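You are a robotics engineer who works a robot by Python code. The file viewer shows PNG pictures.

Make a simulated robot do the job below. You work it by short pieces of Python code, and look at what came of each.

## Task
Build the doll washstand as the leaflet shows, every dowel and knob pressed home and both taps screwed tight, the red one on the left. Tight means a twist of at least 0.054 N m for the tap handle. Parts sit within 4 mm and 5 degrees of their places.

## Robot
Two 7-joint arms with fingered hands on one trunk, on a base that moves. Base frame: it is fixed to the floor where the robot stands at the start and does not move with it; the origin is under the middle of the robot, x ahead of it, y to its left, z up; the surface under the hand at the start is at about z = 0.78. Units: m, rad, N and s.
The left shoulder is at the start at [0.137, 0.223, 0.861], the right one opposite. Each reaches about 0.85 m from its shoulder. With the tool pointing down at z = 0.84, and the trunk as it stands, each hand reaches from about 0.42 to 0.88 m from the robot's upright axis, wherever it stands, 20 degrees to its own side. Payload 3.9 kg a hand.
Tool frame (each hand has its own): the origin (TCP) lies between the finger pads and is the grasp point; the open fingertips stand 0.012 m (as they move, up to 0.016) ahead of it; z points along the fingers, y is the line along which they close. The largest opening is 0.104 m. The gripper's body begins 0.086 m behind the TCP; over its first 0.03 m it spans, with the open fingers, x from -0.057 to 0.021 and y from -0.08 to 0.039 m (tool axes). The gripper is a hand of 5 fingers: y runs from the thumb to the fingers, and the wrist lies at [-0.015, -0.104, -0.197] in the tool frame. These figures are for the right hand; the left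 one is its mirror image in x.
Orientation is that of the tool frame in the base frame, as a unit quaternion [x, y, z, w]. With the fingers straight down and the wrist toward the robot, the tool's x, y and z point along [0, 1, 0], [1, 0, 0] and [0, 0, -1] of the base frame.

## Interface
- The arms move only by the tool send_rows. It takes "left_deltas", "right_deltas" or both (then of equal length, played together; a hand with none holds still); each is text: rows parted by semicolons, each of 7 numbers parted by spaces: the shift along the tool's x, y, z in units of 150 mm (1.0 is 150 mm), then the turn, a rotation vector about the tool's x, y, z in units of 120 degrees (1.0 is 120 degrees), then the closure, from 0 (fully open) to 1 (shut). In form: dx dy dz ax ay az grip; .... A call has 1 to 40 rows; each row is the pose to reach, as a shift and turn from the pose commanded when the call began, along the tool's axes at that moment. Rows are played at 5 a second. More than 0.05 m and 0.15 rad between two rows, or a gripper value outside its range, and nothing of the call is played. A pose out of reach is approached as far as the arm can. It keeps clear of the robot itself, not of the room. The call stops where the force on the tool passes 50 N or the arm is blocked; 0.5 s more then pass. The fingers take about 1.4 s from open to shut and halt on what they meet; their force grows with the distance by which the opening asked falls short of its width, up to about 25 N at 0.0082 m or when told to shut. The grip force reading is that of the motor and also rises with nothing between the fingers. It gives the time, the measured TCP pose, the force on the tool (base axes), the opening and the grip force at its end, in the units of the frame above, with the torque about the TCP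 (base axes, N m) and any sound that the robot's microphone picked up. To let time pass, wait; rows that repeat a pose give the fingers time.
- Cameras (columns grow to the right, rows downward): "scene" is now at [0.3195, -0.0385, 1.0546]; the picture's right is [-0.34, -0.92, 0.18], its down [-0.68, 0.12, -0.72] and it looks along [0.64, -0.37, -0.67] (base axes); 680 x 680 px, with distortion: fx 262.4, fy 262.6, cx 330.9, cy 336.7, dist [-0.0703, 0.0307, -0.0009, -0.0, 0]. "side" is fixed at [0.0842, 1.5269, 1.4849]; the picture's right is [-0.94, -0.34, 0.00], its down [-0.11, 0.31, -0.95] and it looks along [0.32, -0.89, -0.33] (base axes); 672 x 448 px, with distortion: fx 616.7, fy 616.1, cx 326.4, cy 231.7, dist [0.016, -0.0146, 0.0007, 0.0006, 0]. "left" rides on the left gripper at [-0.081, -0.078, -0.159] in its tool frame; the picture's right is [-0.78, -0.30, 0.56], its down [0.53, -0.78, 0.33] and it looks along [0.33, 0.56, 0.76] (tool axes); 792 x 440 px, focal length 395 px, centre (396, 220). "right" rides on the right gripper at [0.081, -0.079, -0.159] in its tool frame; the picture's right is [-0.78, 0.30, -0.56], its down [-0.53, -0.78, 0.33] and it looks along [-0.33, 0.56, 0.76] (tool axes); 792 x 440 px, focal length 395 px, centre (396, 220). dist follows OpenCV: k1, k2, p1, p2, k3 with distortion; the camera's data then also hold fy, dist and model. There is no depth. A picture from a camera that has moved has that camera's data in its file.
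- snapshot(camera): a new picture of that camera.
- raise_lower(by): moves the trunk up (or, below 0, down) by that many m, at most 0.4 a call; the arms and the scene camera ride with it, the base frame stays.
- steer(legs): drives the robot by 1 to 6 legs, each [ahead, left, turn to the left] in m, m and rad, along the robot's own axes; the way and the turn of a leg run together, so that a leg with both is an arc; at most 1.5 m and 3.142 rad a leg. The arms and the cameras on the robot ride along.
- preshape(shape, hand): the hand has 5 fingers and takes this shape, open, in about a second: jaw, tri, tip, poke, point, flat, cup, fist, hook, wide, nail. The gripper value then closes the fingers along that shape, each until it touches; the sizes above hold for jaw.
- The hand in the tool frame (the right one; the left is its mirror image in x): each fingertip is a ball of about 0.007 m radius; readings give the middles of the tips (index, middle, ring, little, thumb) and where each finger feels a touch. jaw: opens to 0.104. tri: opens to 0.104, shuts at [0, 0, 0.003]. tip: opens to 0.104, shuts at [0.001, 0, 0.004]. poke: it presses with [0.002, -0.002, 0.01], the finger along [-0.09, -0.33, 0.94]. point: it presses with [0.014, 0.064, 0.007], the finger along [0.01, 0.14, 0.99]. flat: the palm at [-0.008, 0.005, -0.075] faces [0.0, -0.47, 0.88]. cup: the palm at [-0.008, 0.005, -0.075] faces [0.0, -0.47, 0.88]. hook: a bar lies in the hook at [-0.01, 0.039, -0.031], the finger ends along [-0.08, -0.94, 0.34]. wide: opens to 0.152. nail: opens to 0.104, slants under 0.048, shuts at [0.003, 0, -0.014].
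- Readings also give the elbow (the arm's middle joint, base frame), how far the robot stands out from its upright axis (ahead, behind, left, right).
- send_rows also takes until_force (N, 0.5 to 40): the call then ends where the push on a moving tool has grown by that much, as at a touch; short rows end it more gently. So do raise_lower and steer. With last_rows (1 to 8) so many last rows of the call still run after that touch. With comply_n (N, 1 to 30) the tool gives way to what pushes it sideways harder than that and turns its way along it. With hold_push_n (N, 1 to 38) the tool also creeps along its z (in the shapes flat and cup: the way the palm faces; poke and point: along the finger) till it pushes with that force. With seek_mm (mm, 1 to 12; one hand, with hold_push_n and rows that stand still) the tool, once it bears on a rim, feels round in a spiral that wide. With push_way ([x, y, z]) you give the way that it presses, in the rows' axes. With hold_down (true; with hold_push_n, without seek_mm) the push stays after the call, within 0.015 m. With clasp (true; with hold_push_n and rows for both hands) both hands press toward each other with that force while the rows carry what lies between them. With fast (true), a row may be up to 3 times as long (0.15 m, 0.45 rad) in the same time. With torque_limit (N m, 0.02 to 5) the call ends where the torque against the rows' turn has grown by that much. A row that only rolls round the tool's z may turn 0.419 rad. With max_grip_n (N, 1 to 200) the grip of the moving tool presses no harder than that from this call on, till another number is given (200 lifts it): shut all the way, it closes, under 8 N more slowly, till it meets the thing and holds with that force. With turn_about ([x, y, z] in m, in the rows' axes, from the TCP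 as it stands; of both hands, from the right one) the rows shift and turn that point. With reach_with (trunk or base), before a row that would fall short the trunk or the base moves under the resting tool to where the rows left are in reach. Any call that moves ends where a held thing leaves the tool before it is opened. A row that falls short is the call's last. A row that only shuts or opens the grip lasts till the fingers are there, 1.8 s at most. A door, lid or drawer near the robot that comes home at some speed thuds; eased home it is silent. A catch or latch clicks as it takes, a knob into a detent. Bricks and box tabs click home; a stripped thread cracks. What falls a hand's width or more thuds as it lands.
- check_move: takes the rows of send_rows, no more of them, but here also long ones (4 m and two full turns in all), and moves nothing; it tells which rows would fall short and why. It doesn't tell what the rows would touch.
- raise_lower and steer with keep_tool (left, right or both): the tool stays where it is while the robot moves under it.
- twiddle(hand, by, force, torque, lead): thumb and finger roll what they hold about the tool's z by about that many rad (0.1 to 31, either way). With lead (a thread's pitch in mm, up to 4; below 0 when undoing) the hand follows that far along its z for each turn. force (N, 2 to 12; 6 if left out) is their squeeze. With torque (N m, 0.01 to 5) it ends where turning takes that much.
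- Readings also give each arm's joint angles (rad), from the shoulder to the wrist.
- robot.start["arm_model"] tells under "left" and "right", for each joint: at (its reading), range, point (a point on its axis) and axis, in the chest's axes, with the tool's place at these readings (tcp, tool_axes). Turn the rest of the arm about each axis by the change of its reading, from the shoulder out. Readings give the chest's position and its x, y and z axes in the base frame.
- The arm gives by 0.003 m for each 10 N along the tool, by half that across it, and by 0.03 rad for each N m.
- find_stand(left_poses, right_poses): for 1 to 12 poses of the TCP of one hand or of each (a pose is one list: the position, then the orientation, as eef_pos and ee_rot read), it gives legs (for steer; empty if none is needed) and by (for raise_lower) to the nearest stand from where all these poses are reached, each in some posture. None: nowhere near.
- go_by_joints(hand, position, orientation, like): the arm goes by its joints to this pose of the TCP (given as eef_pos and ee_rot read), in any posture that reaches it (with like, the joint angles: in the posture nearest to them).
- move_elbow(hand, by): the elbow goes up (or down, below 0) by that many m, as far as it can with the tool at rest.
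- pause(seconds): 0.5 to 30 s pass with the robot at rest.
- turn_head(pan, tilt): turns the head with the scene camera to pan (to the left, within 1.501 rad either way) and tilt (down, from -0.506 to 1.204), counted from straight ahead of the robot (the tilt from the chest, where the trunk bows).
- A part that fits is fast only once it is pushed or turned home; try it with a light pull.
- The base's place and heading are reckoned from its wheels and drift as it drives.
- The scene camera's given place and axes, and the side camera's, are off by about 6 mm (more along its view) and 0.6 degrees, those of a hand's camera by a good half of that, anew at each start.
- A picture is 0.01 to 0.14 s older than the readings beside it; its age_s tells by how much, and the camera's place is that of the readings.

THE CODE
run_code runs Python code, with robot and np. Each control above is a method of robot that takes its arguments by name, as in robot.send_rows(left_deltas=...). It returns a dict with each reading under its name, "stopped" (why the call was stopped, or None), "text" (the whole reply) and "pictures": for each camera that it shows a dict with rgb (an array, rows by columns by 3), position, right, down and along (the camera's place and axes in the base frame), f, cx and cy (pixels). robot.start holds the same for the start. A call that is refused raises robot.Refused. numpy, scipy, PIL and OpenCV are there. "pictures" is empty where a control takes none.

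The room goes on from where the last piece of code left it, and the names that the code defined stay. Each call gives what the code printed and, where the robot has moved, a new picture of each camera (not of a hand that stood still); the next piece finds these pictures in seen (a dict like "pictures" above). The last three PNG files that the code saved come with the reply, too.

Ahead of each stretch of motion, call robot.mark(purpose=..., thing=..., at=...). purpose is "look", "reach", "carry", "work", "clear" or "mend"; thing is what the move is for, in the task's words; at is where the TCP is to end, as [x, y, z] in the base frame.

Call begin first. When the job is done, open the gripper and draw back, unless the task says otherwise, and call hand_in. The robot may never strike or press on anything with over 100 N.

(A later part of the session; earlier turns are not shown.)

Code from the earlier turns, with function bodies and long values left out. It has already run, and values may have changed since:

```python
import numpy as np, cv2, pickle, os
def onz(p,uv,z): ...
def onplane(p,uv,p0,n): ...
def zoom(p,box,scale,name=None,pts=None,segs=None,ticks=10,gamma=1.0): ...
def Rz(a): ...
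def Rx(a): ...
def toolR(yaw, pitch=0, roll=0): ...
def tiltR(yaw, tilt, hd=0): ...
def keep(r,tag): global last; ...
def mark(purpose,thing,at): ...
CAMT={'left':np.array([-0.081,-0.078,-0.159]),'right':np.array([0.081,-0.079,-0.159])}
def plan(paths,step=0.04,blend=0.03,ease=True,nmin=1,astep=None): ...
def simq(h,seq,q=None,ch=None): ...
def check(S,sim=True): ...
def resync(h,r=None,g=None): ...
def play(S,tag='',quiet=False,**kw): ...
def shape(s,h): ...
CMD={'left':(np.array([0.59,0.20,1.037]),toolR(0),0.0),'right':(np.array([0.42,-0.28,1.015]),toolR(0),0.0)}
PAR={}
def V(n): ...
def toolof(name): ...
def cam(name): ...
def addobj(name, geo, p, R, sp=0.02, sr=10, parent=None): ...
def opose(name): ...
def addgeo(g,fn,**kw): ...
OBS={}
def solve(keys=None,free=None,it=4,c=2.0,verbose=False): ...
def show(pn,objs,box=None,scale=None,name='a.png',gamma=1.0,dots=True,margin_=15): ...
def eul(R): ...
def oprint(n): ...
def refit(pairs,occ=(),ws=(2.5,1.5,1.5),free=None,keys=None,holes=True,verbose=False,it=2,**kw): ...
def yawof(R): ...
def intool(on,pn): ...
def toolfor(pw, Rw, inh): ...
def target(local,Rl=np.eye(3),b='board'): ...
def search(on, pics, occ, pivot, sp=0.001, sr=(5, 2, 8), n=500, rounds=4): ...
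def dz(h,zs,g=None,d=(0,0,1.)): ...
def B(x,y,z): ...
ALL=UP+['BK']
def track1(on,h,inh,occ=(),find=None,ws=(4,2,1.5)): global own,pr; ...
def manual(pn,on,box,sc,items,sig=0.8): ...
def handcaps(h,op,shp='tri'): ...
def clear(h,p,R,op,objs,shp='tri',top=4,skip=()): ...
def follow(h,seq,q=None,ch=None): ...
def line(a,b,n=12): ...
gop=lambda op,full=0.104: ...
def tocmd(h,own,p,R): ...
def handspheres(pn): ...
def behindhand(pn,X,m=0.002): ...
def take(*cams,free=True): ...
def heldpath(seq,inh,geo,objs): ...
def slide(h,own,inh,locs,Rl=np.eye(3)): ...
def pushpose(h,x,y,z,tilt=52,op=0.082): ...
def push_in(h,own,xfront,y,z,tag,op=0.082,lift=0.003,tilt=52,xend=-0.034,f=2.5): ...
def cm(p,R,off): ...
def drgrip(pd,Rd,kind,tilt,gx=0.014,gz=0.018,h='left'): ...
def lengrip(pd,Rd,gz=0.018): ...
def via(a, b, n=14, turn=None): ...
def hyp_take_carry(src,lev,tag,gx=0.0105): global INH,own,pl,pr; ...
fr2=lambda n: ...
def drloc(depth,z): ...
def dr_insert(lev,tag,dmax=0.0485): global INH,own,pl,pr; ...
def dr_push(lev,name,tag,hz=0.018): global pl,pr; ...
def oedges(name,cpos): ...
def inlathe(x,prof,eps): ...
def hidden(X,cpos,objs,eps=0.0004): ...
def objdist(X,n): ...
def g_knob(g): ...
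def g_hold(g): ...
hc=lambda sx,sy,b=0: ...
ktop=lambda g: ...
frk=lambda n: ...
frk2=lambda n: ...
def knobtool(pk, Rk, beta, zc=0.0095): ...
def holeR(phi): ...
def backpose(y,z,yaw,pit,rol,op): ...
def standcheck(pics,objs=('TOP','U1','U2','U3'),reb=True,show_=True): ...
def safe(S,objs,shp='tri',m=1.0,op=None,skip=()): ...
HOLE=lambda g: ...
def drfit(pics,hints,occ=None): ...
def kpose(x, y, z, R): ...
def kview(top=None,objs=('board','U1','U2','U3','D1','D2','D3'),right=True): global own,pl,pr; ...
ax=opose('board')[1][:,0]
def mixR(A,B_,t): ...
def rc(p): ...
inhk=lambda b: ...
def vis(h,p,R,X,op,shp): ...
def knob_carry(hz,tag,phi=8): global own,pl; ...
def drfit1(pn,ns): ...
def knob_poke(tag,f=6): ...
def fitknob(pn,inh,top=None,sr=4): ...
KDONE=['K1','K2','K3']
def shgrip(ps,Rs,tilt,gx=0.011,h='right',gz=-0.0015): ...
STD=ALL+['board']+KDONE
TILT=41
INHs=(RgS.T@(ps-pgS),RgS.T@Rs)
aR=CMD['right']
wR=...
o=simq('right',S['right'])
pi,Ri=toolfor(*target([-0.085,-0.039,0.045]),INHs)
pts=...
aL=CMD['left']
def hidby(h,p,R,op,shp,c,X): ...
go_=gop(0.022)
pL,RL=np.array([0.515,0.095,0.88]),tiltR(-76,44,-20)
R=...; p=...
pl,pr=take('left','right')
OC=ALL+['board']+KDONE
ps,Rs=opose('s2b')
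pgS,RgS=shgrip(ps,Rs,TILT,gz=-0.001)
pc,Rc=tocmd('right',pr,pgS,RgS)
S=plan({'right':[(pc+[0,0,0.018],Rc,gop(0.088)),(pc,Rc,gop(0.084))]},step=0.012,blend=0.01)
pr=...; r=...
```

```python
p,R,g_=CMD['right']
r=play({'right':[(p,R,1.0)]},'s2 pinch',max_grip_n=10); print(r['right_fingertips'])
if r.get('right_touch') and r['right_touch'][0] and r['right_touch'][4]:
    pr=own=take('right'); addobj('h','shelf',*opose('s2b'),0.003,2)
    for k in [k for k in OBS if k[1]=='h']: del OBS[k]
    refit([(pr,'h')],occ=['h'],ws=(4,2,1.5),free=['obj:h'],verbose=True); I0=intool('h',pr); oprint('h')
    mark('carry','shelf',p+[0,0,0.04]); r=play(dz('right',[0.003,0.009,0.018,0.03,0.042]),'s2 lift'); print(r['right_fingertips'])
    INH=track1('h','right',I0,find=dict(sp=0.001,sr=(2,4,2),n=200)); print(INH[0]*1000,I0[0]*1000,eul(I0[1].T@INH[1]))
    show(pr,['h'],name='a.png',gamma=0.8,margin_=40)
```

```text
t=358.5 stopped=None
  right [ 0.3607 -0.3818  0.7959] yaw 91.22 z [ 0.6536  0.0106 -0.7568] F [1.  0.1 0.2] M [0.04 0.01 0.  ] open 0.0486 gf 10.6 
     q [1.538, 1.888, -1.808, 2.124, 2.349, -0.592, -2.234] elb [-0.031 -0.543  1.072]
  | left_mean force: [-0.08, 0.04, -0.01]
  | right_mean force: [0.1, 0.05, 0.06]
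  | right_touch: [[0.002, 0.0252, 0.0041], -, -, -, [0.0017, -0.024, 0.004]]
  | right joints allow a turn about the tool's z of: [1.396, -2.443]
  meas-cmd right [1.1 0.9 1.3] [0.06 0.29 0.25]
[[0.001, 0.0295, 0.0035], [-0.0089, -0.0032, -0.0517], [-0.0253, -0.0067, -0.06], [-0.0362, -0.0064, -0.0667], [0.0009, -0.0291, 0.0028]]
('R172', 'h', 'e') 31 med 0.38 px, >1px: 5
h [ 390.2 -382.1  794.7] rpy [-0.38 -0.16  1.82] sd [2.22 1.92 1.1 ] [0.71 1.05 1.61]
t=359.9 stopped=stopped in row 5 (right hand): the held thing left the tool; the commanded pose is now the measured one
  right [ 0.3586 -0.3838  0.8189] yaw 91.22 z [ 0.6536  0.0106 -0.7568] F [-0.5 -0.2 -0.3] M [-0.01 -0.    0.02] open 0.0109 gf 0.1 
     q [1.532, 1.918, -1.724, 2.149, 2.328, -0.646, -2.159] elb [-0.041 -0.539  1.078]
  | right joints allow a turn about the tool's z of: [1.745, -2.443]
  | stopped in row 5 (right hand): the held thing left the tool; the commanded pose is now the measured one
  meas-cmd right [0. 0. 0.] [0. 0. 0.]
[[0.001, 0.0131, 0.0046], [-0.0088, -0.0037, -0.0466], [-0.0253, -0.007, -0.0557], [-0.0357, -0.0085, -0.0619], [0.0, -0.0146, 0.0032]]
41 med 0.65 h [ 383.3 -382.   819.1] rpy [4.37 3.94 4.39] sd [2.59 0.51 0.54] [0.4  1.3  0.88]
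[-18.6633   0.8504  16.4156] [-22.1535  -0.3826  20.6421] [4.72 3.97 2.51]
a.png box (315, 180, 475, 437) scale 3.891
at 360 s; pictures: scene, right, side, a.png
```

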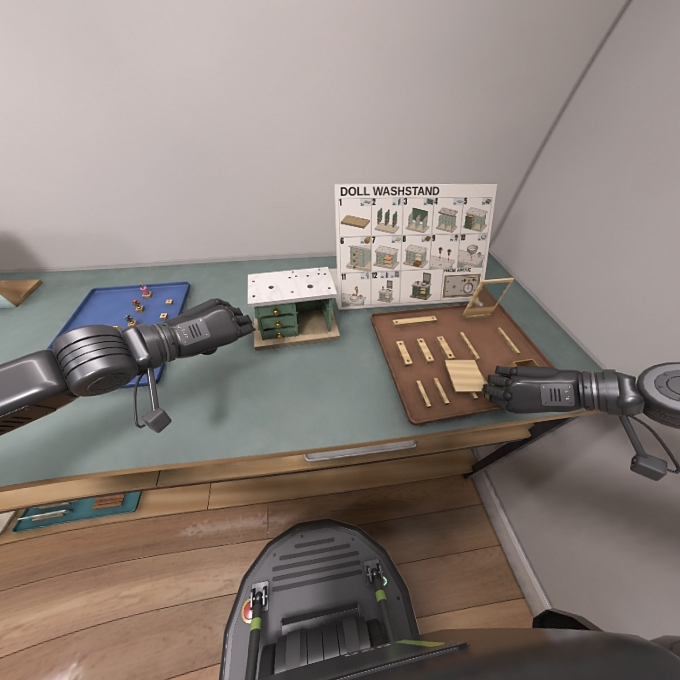

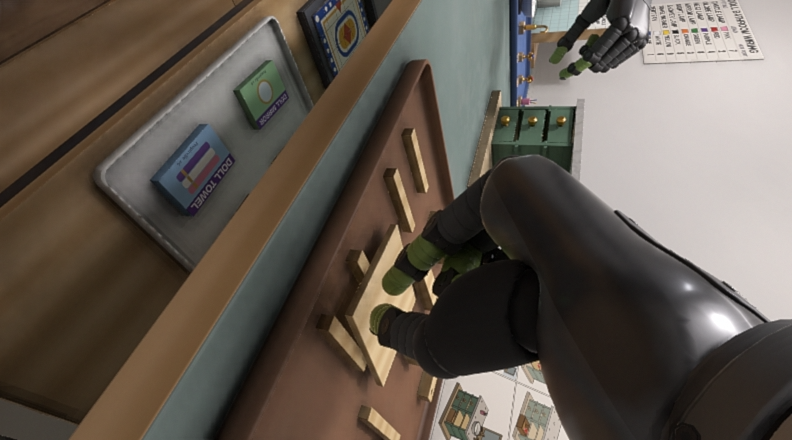

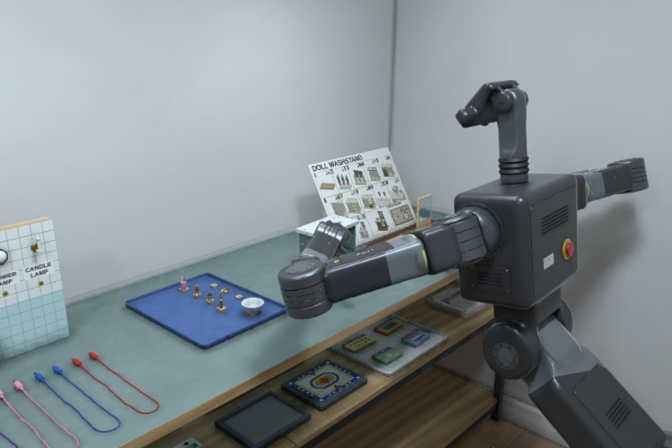

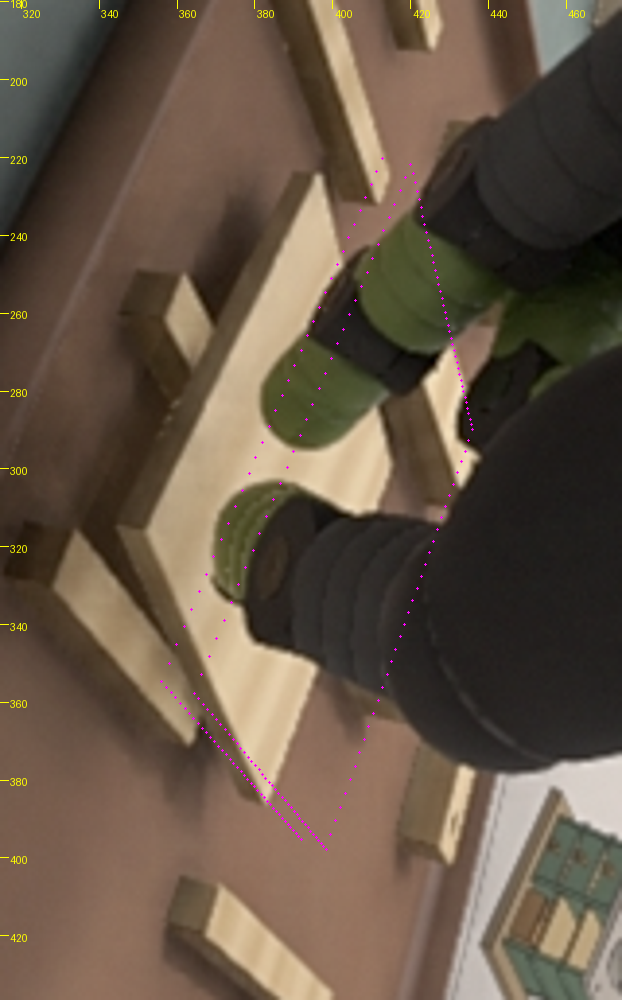

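```python
zoom(cam('R172'),(300,170,480,440),3.7,'a.png',gamma=0.8,ticks=20); zoom(cam(pr),(300,170,480,440),3.7,'b.png',gamma=0.8,ticks=20)
pc_=take('scene'); zoom(cam(pc_),(400,330,540,430),9,'c.png',ticks=10)
```

```text
at 360 s; pictures: a.png, b.png, c.png
```

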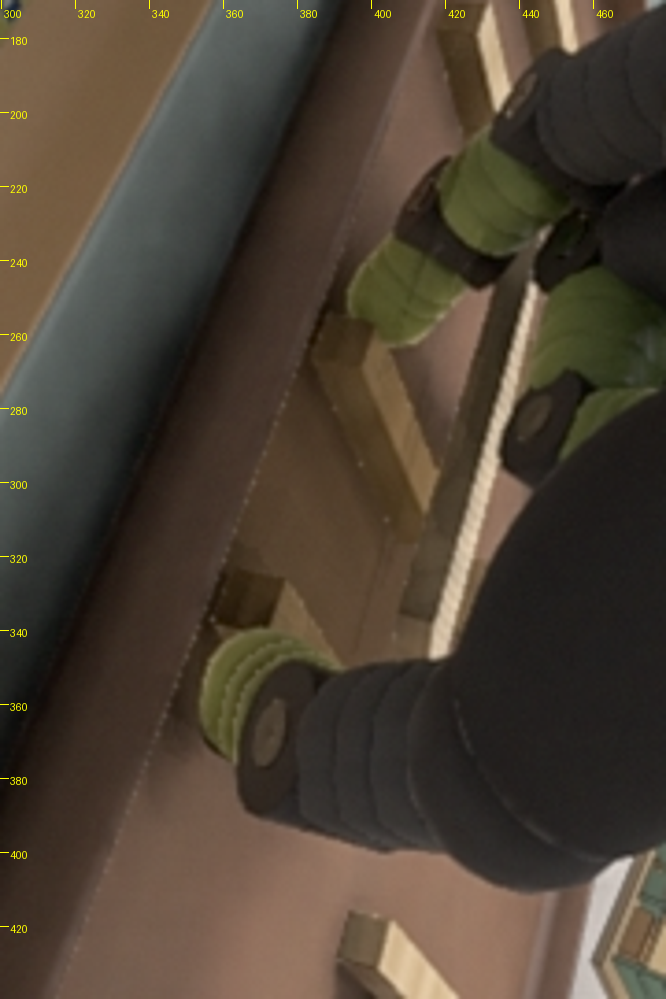

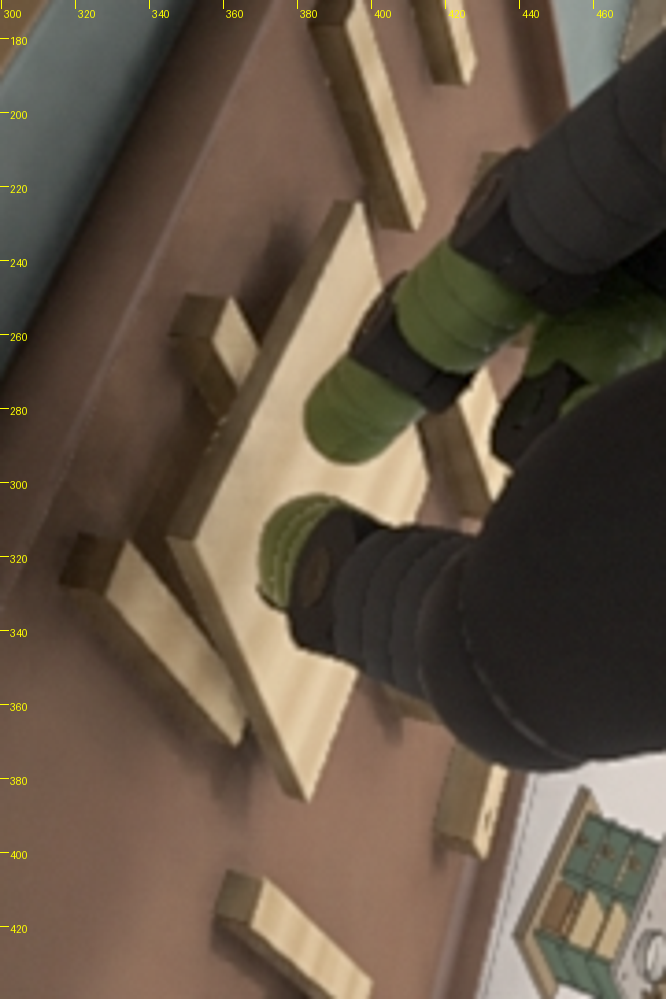

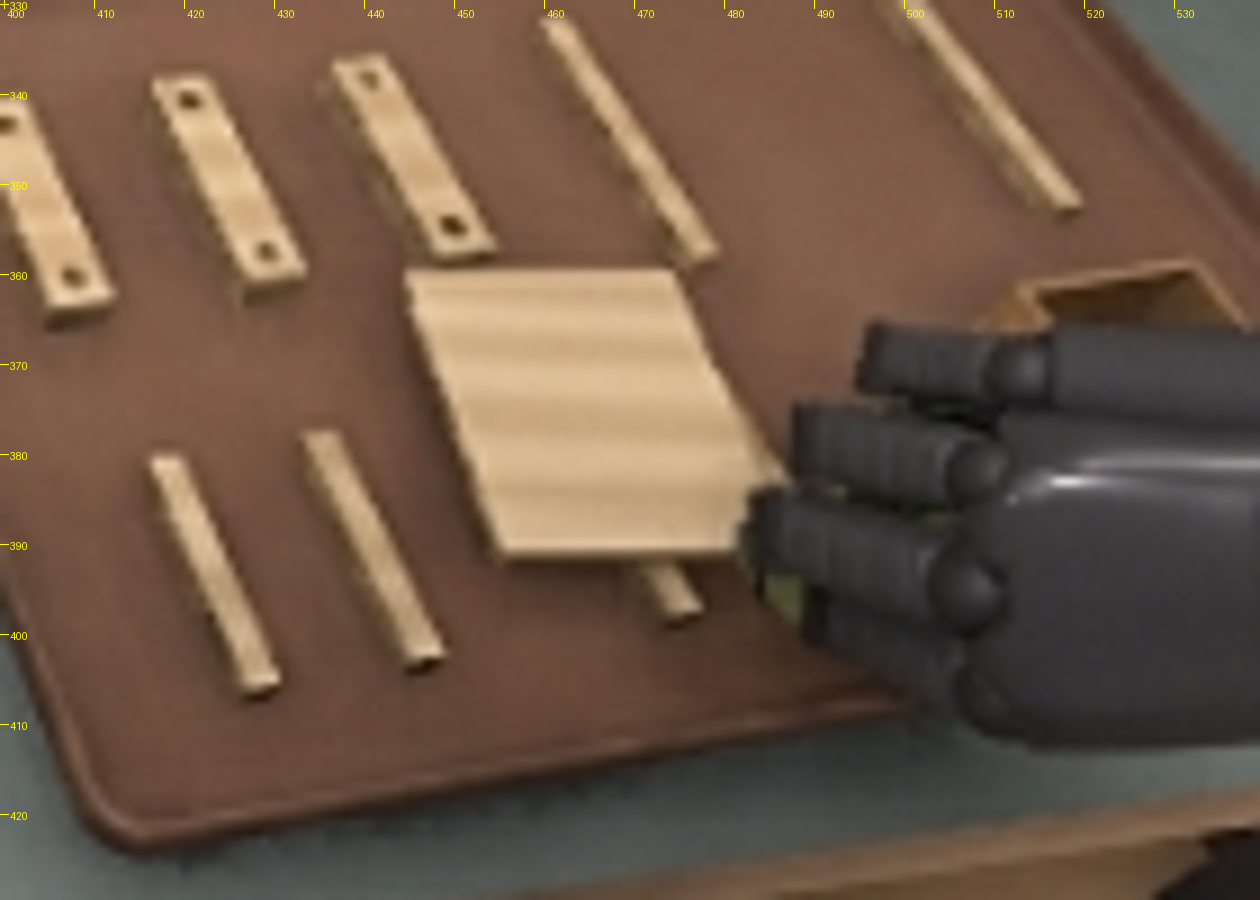

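```python
def SC(sx,sy,b=0): return lambda g:(sx*g['d']/2,sy*g['w']/2,-b*g['t'])
for k in [k for k in OBS if k[1] in('h','s2b')]: del OBS[k]
addobj('s2c','shelf',[0.41,-0.355,0.797],Rx(-12),0.03,20)
manual(pr,'s2c',(300,170),3.7,[(SC(-1,1),(360,203)),(SC(-1,1,1),(336,201)),(SC(-1,-1),(195,540)),(SC(-1,-1,1),(168,538)),(SC(1,-1),(310,799))])
manual(pc_,'s2c',(400,330),9,[(SC(1,1),(405,270)),(SC(1,-1),(672,270)),(SC(-1,1),(503,552))],sig=1.5)
solve([(pr,'s2c','p'),(pc_,'s2c','p')],free=['obj:s2c'],it=8,verbose=True); oprint('s2c')
refit([(pr,'s2c')],occ=['s2c'],ws=(2.5,1.5),free=['obj:s2c'],keys=[(pr,'s2c','p'),(pr,'s2c','e'),(pc_,'s2c','p')],verbose=True); oprint('s2c')
p_,R_=opose('s2c'); print([np.round((p_+R_@[sx*0.04,sy*0.0353,-0.004])*1000,1) for sx in(-1,1) for sy in (-1,1)])
show(pr,['s2c'],box=(300,170,480,440),name='b.png',gamma=0.8)
c=cam('R172'); tp,tR=toolof('R172')
for nm,uv,y in (('top L',(443.5,250),-0.347),('top R',(419.5,345),-0.405),('bot',(431,250),-0.347),('bot',(408,335),-0.400)):
    X=onplane(c,uv,[0,y,0],[0,1,0]); print(nm,X,tR.T@(X-tp))
zoom(c,(390,220,470,370),7,'a.png',gamma=0.6,ticks=10)
# battens
for uv in [(362,250),(330,317),(365,371),(327,331)]: print(uv,[onz(cam(pr),uv,z) for z in (0.791,0.793)])
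```

```text
('R173', 's2c', 'p') 10 med 0.35 px, >1px: 0
('C174', 's2c', 'p') 6 med 0.72 px, >1px: 2
s2c [ 414.6 -364.1  794.1] rpy [-0.07 -0.16 -7.57] sd [1.03 0.55 0.53] [0.45 0.49 0.39]
('R173', 's2c', 'p') 10 med 0.44 px, >1px: 2
('R173', 's2c', 'e') 99 med 0.33 px, >1px: 5
('C174', 's2c', 'p') 6 med 0.10 px, >1px: 0
s2c [ 412.6 -365.1  794.8] rpy [-0.22 -0.04 -7.79] sd [0.67 0.3  0.31] [0.14 0.16 0.18]
[array([ 368.2, -394.7,  790.9]), array([ 377.8, -324.7,  790.6]), array([ 447.5, -405.5,  791. ]), array([ 457.1, -335.6,  790.7])]
b.png box (300, 170, 480, 440) scale 3.704
top L [ 0.3676 -0.347   0.8092] [-0.0153  0.0351 -0.0047]
top R [ 0.3577 -0.405   0.8138] [-0.0098 -0.0227 -0.0153]
bot [ 0.3692 -0.347   0.8018] [-0.0116  0.0351  0.0019]
bot [ 0.3622 -0.4     0.8059] [-0.0081 -0.0177 -0.0064]
(362, 250) [array([ 0.3573, -0.3609,  0.791 ]), array([ 0.3538, -0.3632,  0.793 ])]
(330, 317) [array([ 0.3549, -0.4028,  0.791 ]), array([ 0.3514, -0.4041,  0.793 ])]
(365, 371) [array([ 0.4194, -0.4061,  0.791 ]), array([ 0.4146, -0.4073,  0.793 ])]
(327, 331) [array([ 0.3577, -0.4088,  0.791 ]), array([ 0.3542, -0.41  ,  0.793 ])]
at 360 s; pictures: b.png, a.png
```

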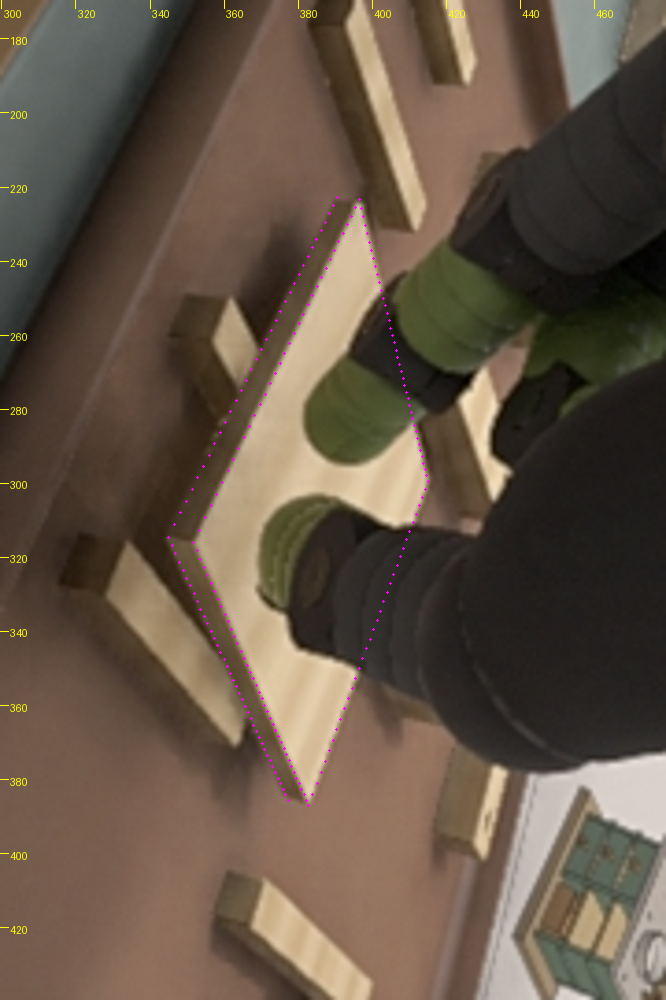

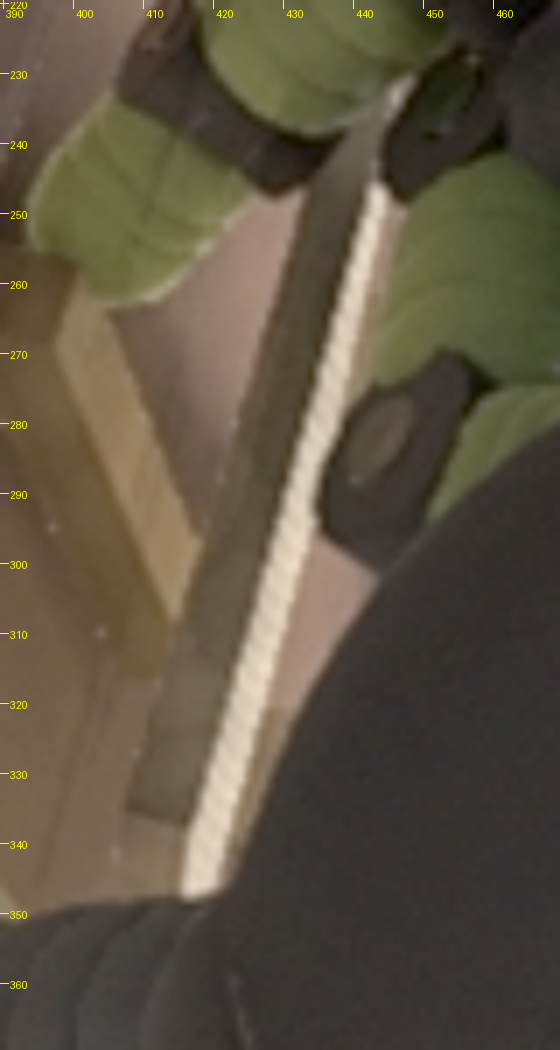

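```python
RPU=np.array([[0,-1,0],[0,0,-1],[1,0,0.]]).T
def facegrip(ps,Rs,psi,gx=0.012,gy=0.0):
    R=Rs@Rz(psi)@RPU; return ps+Rs@np.array([-0.040+gx,gy,-0.002])-R@np.array([0,-0.001,0.0035]),R
aL=CMD['left']
for psi in (-60,-45,-30,-15,0,15):
    out=[]
    for x,z in ((-0.09,0.048),(0.001,0.0417),(0.001,0.0795)):
        p_,R_=facegrip(*target([x,-0.039,z]),psi); f=follow('left',line(aL,(p_,R_),20)); out.append((f[0],f[1],clear('left',p_,R_,0.012,STD+['table'],'tri',2)))
    print(psi,f[2],f[3]); [print('    ',o) for o in out]
```

```text
-60 [ 2.02  0.41 -2.26  1.74  0.64 -0.15 -1.89] [0.35 0.34 1.14]
     (np.float64(0.0), 0.39, [(11.0, 'table', 'i3'), (56.6, 'board', 'i1')])
     (np.float64(0.0), 0.34, [(-8.8, 'U2', 'i3'), (-5.0, 'K1', 'palm')])
     (np.float64(0.0), 0.31, [(-9.4, 'TOP', 'thumb2'), (-8.7, 'U2', 'i3')])
-45 [ 1.88  0.42 -2.04  1.84  0.57 -0.59 -1.76] [0.35 0.34 1.1 ]
     (np.float64(0.0), 0.36, [(11.0, 'table', 'i3'), (57.5, 'board', 'i1')])
     (np.float64(0.0), 0.41, [(-4.6, 'board', 'i3'), (1.1, 'U2', 'i3')])
     (np.float64(0.0), 0.41, [(-5.9, 'TOP', 'thumb2'), (1.2, 'U2', 'i3')])
-30 [ 1.84  0.32 -1.99  1.86  0.53 -0.93 -1.53] [0.37 0.31 1.09]
     (np.float64(0.0), 0.34, [(11.0, 'table', 'm3'), (58.8, 'board', 'i1')])
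     (np.float64(0.0), 0.41, [(-4.6, 'board', 'i3'), (4.6, 'table', 'm3')])
     (np.float64(0.0), 0.41, [(-4.0, 'TOP', 'thumb2'), (9.0, 'U2', 'i2')])
-15 [ 1.84  0.16 -1.98  1.79  0.6  -1.19 -1.34] [0.37 0.26 1.09]
     (np.float64(0.0), 0.35, [(11.0, 'table', 'm3'), (60.3, 'board', 'i1')])
     (np.float64(0.0), 0.41, [(-2.1, 'board', 'i3'), (4.6, 'table', 'm3')])
     (np.float64(0.0), 0.41, [(-3.2, 'TOP', 'thumb2'), (15.3, 'U2', 'i2')])
0 [ 1.85 -0.   -1.98  1.65  0.73 -1.39 -1.19] [0.38 0.2  1.09]
     (np.float64(0.0), 0.34, [(11.0, 'table', 'm3'), (62.0, 'board', 'i1')])
     (np.float64(0.0), 0.39, [(-0.6, 'board', 'm2'), (4.6, 'table', 'm3')])
     (np.float64(0.0), 0.4, [(-2.9, 'TOP', 'thumb2'), (17.1, 'U1', 'm1')])
15 [ 1.83 -0.15 -1.98  1.43  0.87 -1.54 -1.09] [0.37 0.15 1.09]
     (np.float64(0.0), 0.2, [(11.0, 'table', 'm3'), (59.9, 'board', 'm1')])
     (np.float64(0.0), 0.23, [(-2.8, 'board', 'm3'), (4.6, 'table', 'm3')])
     (np.float64(0.0), 0.25, [(-3.1, 'TOP', 'thumb2'), (10.2, 'U1', 'r3')])
at 360 s; pictures: none, as the robot has not moved
```

```python
ps,Rs=opose('s2c'); Rs=Rz(yawof(Rs)); RgS=Rs@toolR(90); pgS=ps+Rs@np.array([0.005,-0.0065,0])+[0,0,-0.002+0.0038]; print(pgS)
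mark('mend','shelf',pgS)
shape('tri','right'); resync('right',g=0.0); a=CMD['right']
S=plan({'right':[(a[0]+[0.01,0.003,0.018],mixR(a[1],RgS,0.3),0.0),(pgS+[0,0,0.036],RgS,0.0)]},step=0.03,blend=0.015)
if safe(S,['s2c','bs','mr','table'],'tri',m=5): r=play(S,'s2 hover2'); print(r['right_fingertips'])
pr=own=take('right'); refit([(pr,'s2c')],occ=['s2c'],ws=(4,2,1.5),free=['pic:'+pr],verbose=True); print(V('pic:'+pr))
show(pr,['s2c'],name='a.png',gamma=0.8,margin_=90)
```

```text
[ 0.4167 -0.3722  0.7966]
right tri 0.0972 [[0.0055, 0.0572, 0.0024], [-0.009, 0.0563, 0.0039], [-0.0253, -0.007, -0.0557], [-0.0357, -0.0085, -0.0619], [0.0001, -0.0572, 0.0014]]
right clear [(22.0, 's2c', 'i1', 0), (22.4, 's2c', 'i1', 1), (23.3, 's2c', 'i1', 2)]
right 9 rows; sim err 0.0001 margin 0.38 elbow zmin 1.05 q end [ 1.47  1.4  -1.39  1.7   2.13 -1.28 -1.25] elb [ 0.12 -0.54  1.05]
every row is in reach
t=364.6 stopped=None
  right [ 0.417  -0.3724  0.8339] yaw 82.17 z [ 0.0005 -0.004  -1.    ] F [-0.1 -0.   0.7] M [ 0.01 -0.01  0.  ] open 0.0963 gf 0.0 
     q [1.464, 1.415, -1.368, 1.71, 2.128, -1.278, -1.248] elb [ 0.123 -0.547  1.045]
  | right joints allow a turn about the tool's z of: [3.491, -2.269]
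  meas-cmd right [ 0.3 -0.2  1.3] [-0.23 -0.03 -0.04]
[[0.0101, 0.0546, 0.0046], [-0.0089, 0.0589, 0.0026], [-0.0253, -0.007, -0.0557], [-0.0357, -0.0085, -0.0619], [-0.0007, -0.0594, 0.0011]]
('R175', 's2c', 'e') 64 med 0.08 px, >1px: 1
[ 0.0003 -0.0006  0.0008  0.0007  0.      0.0007]
a.png box (172, 118, 514, 440) scale 3.106
at 365 s; pictures: scene, right, side, a.png
```

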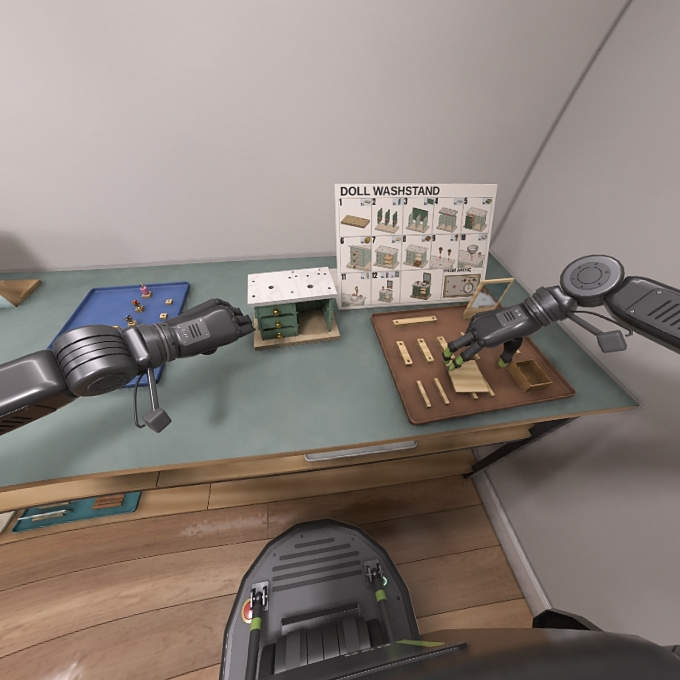

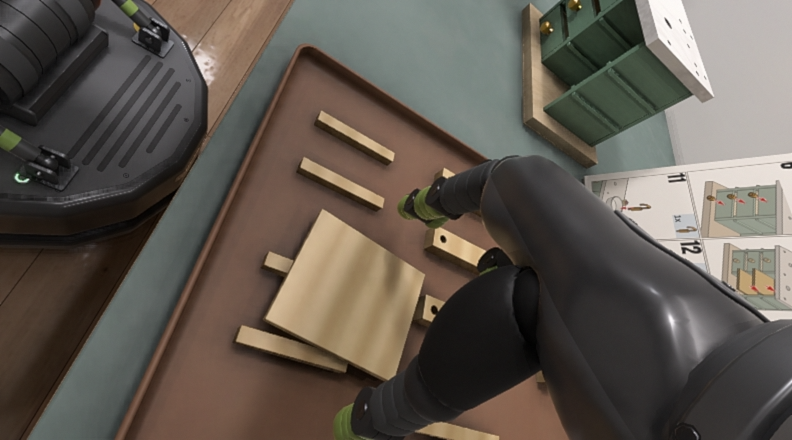

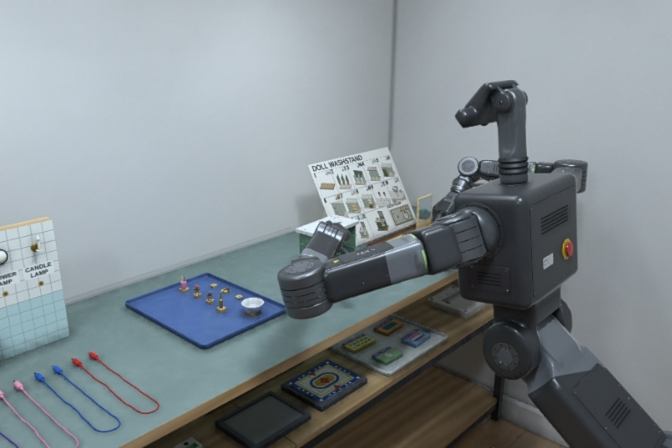

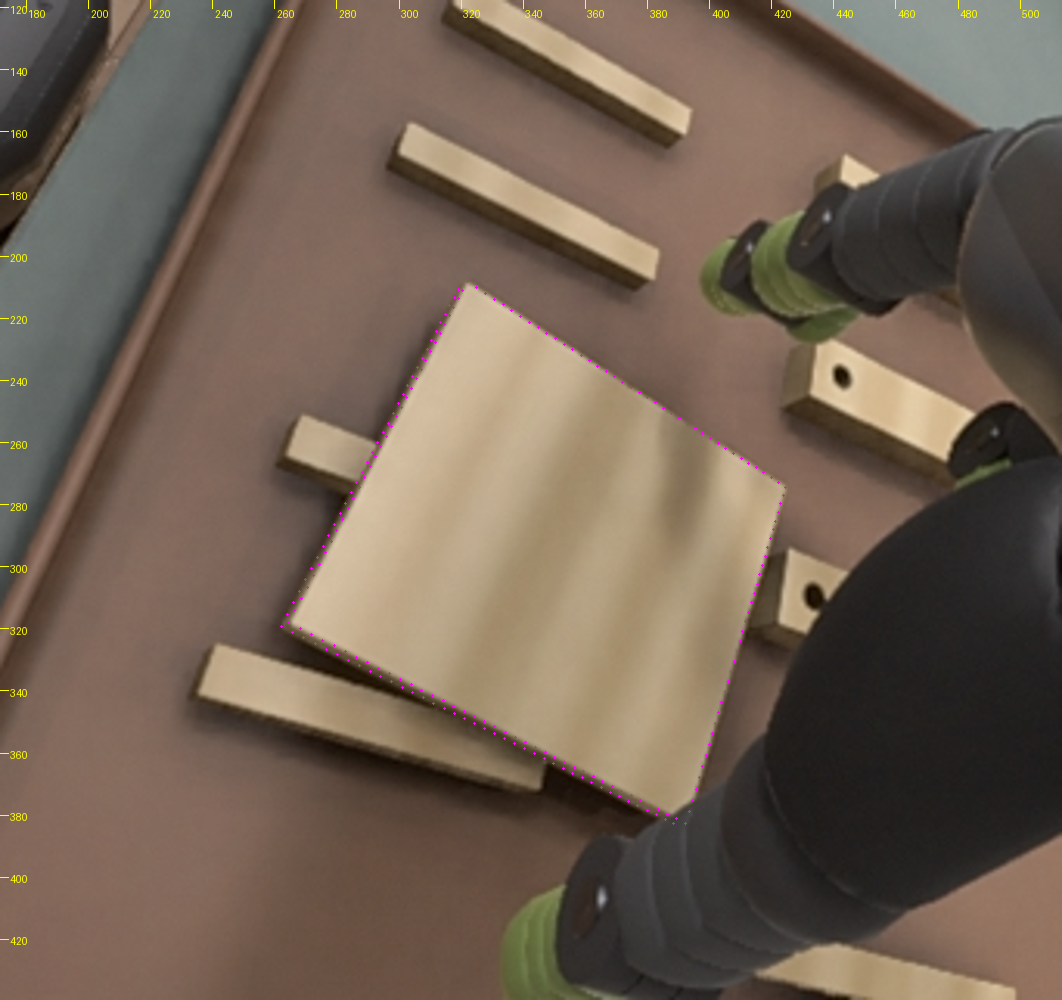

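```python
c=cam(pr)
for uv in [(240.7,324.8),(235,341.7),(345.6,372),(268.7,251.2),(262.5,263.5),(303.3,157.2),(298.5,166.5),(384,197.8),(382,207.5),(440,421.5),(498.5,436)]: print(uv,np.round(onz(c,uv,0.7908)*1000,1))
for uv in [(425.6,294.2),(420,323)]: print(uv,np.round(onz(c,uv,0.795)*1000,1))
addgeo('bat',lambda g:dict(boxes=[((-g['l']/2,-g['w']/2,-g['h']),(g['l']/2,g['w']/2,0))]),l=(64,0.01),w=(8,0.01),h=(8,0.01))
f=np.array(last['right_fingertips']); print((f@RgS.T+pgS)[[0,1,4]]*1000)
print([np.round((ps+Rs@[x,y,0])*1000,1) for x,y in ((-0.0045,0.0353),(0.0145,0.0353),(0.005,-0.0353))])
```

```text
(240.7, 324.8) [ 359.5 -400.3  790.8]
(235, 341.7) [ 359.9 -408.4  790.8]
(345.6, 372) [ 419.9 -406.8  790.8]
(268.7, 251.2) [ 359.  -360.4  790.8]
(262.5, 263.5) [ 358.4 -368.   790.8]
(303.3, 157.2) [ 357.5 -295.9  790.8]
(298.5, 166.5) [ 356.9 -303.6  790.8]
(384, 197.8) [ 417.  -293.9  790.8]
(382, 207.5) [ 417.3 -301.7  790.8]
(440, 421.5) [ 487.6 -417.6  790.8]
(498.5, 436) [ 536.4 -416.5  790.8]
(425.6, 294.2) [ 460.2 -348.4  795. ]
(420, 323) [ 459.5 -367.6  795. ]
[[ 414.1103 -316.7625  792.0103]
 [ 433.518  -315.0791  794.0103]
 [ 409.3491 -431.1739  795.5103]]
[array([ 413. , -329.5,  794.8]), array([ 431.8, -332.1,  794.8]), array([ 412.8, -400.8,  794.8])]
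at 365 s; pictures: none, as the robot has not moved
```

```python
pgS=ps+Rs@np.array([0.004,-0.0075,0])+[0,0,-0.002+0.004]; pc,Rc=tocmd('right',pr,pgS,RgS); print((pc-CMD['right'][0])*1000)
S=plan({'right':[(pc+[0,0,0.016],Rc,gop(0.096)),(pc,Rc,gop(0.094))]},step=0.011,blend=0.008)
if check(S):
    mark('reach','shelf',pgS); r=play(S,'s2 down2',until_force=2.5); print(r['right_fingertips'])
    pv=V('pic:'+pr).copy(); pr=own=take('right'); PAR['pic:'+pr]['v'][:]=pv; refit([(pr,'s2c')],occ=['s2c'],ws=(3,2,1.5),free=['pic:'+pr],verbose=True)
    tp,tR=toolof(pr); print((tp-pgS)*1000); show(pr,['s2c'],name='a.png',gamma=0.8,margin_=50)
    f=np.array(r['right_fingertips']); print(((f@tR.T+tp-ps)@Rs)[[0,1,4]]*1000)
```

```text
[ -1.5821  -0.3499 -37.0806]
right 6 rows; sim err 0.0001 margin 0.73 elbow zmin 1.04 q end [ 1.4   1.4  -1.41  1.68  2.13 -1.2  -1.32] elb [ 0.12 -0.54  1.04]
every row is in reach
t=369.3 stopped=None
  right [ 0.4168 -0.3726  0.7962] yaw 82.17 z [ 0.0005 -0.004  -1.    ] F [ 0.   0.  -0.3] M [ 0.03 -0.01 -0.01] open 0.0926 gf 0.0 
     q [1.389, 1.403, -1.395, 1.695, 2.121, -1.199, -1.307] elb [ 0.123 -0.544  1.04 ]
  | right joints allow a turn about the tool's z of: [3.491, -2.269]
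  meas-cmd right [ 1.6 -0.1  0.7] [-0.29 -0.07 -0.06]
[[0.0082, 0.0538, 0.0042], [-0.0084, 0.054, 0.0044], [-0.0253, -0.007, -0.0557], [-0.0357, -0.0085, -0.0619], [-0.0002, -0.0554, 0.0032]]
('R176', 's2c', 'e') 110 med 0.16 px, >1px: 1
[ 0.5138 -0.0794  0.5172]
a.png box (239, 133, 513, 431) scale 3.356
[[ -3.557   46.3084  -1.6988]
 [ 13.0436  46.4719  -1.8797]
 [  4.6017 -62.9096  -0.6759]]
at 369 s; pictures: scene, right, side, a.png
```

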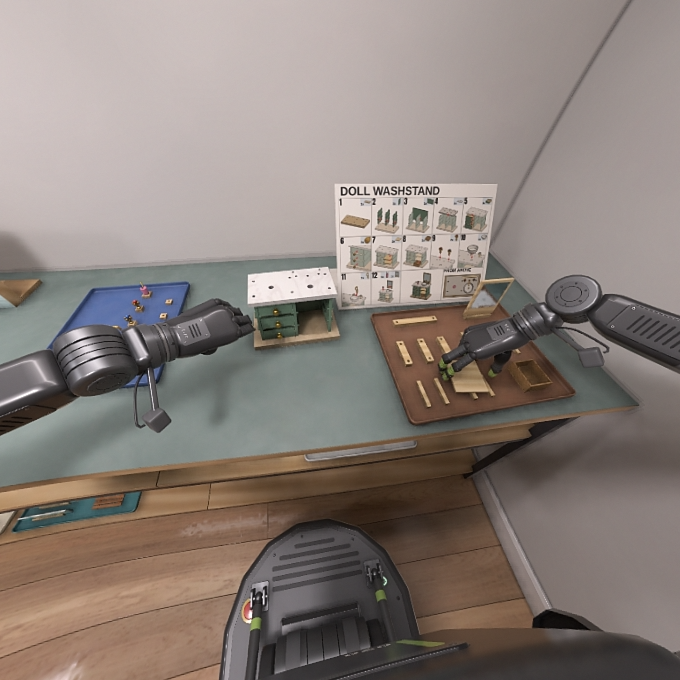

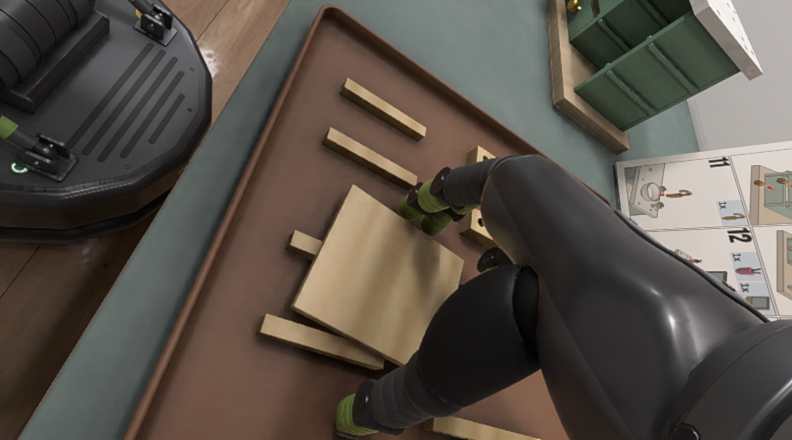

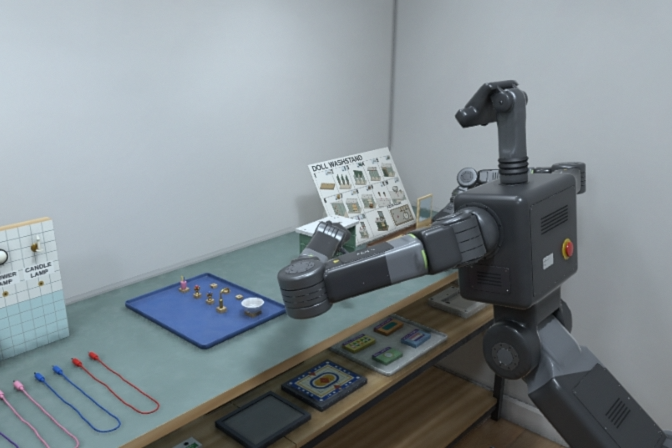

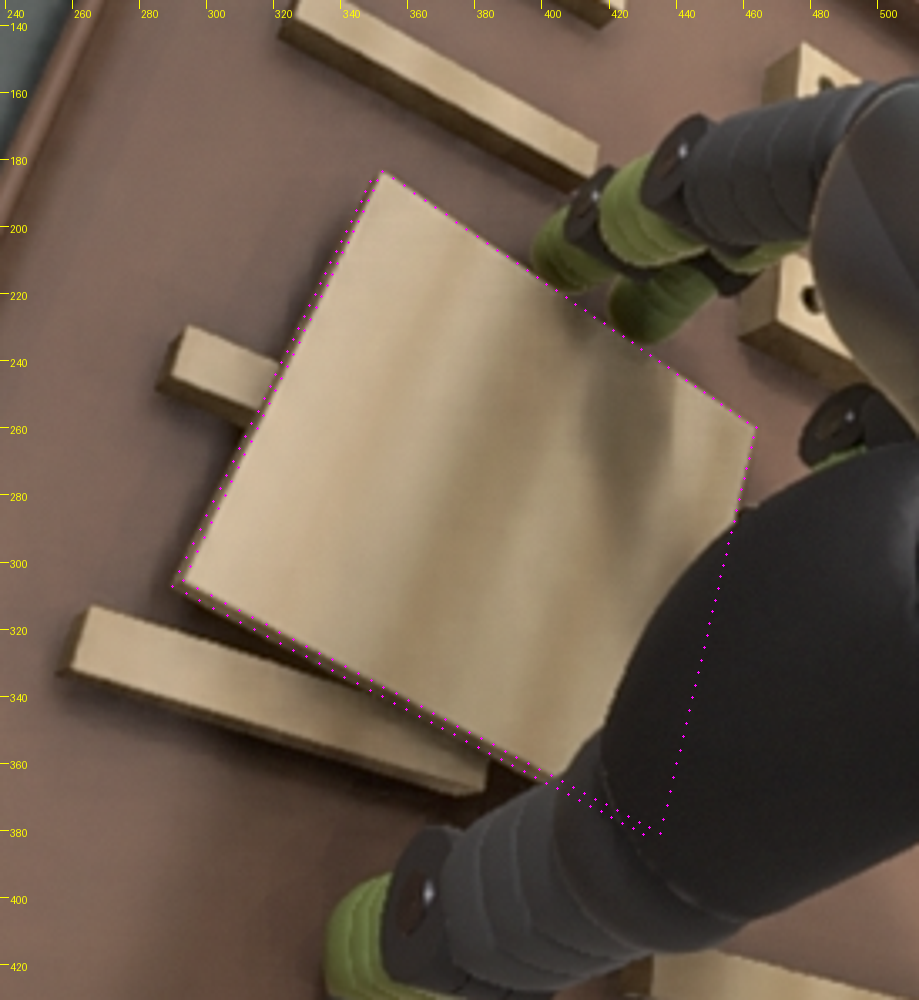

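```python
p,R,g_=CMD['right']; p2=p+[0,0,-0.0007]
r=play({'right':[(p2,R,g_),(p2,R,1.0)]},'s2 pinch2',max_grip_n=5); print(r['right_fingertips'])
pv=V('pic:'+pr).copy(); pr=own=take('right'); PAR['pic:'+pr]['v'][:]=pv
for k in [k for k in OBS if k[1]=='h']: del OBS[k]
addobj('h','shelf',ps+Rs@[0,-0.008,0],Rs,0.003,2); search('h',[pr],['h'],toolof(pr)[0],sp=0.002,sr=(1.5,1.5,2),n=200)
refit([(pr,'h')],occ=['h'],ws=(3,2,1.5),free=['obj:h'],verbose=True); I0=intool('h',pr); oprint('h'); print(I0[0]*1000)
f=np.array(r['right_fingertips']); print(((f-I0[0])@I0[1])[[0,1,4]]*1000); show(pr,['h'],name='a.png',gamma=0.8,margin_=50)
```

```text
t=371.0 stopped=None
  right [ 0.4167 -0.3733  0.7961] yaw 82.17 z [ 0.0022 -0.0018 -1.    ] F [ 0.7 -0.9  0.7] M [ 0.02 -0.02  0.02] open 0.0654 gf 5.0 
     q [1.386, 1.405, -1.395, 1.698, 2.122, -1.196, -1.311] elb [ 0.123 -0.546  1.042]
  | right_touch: [[0.0069, 0.0361, 0.0019], [-0.0102, 0.0378, 0.0056], -, -, [0.0, -0.0349, 0.0031]]
  | right joints allow a turn about the tool's z of: [3.491, -2.269]
  meas-cmd right [ 1.6 -0.7  1.3] [-0.16 -0.17 -0.06]
[[0.0088, 0.0408, 0.0034], [-0.0086, 0.0417, 0.0035], [-0.0251, -0.0067, -0.0567], [-0.0361, -0.0084, -0.0642], [-0.0001, -0.0397, 0.0028]]
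('R177', 'h', 'e') 91 med 0.13 px, >1px: 1
h [ 413.4 -371.2  794.8] rpy [-0.56  0.04 -6.91] sd [0.23 0.24 0.67] [0.54 0.23 0.12]
[2.8974 1.2274 1.9594]
[[ -5.176   39.6871  -1.0261]
 [ 12.2377  40.27    -1.0767]
 [  2.2522 -40.9639  -1.2763]]
a.png box (237, 144, 513, 440) scale 3.378
at 371 s; pictures: scene, right, side, a.png
```

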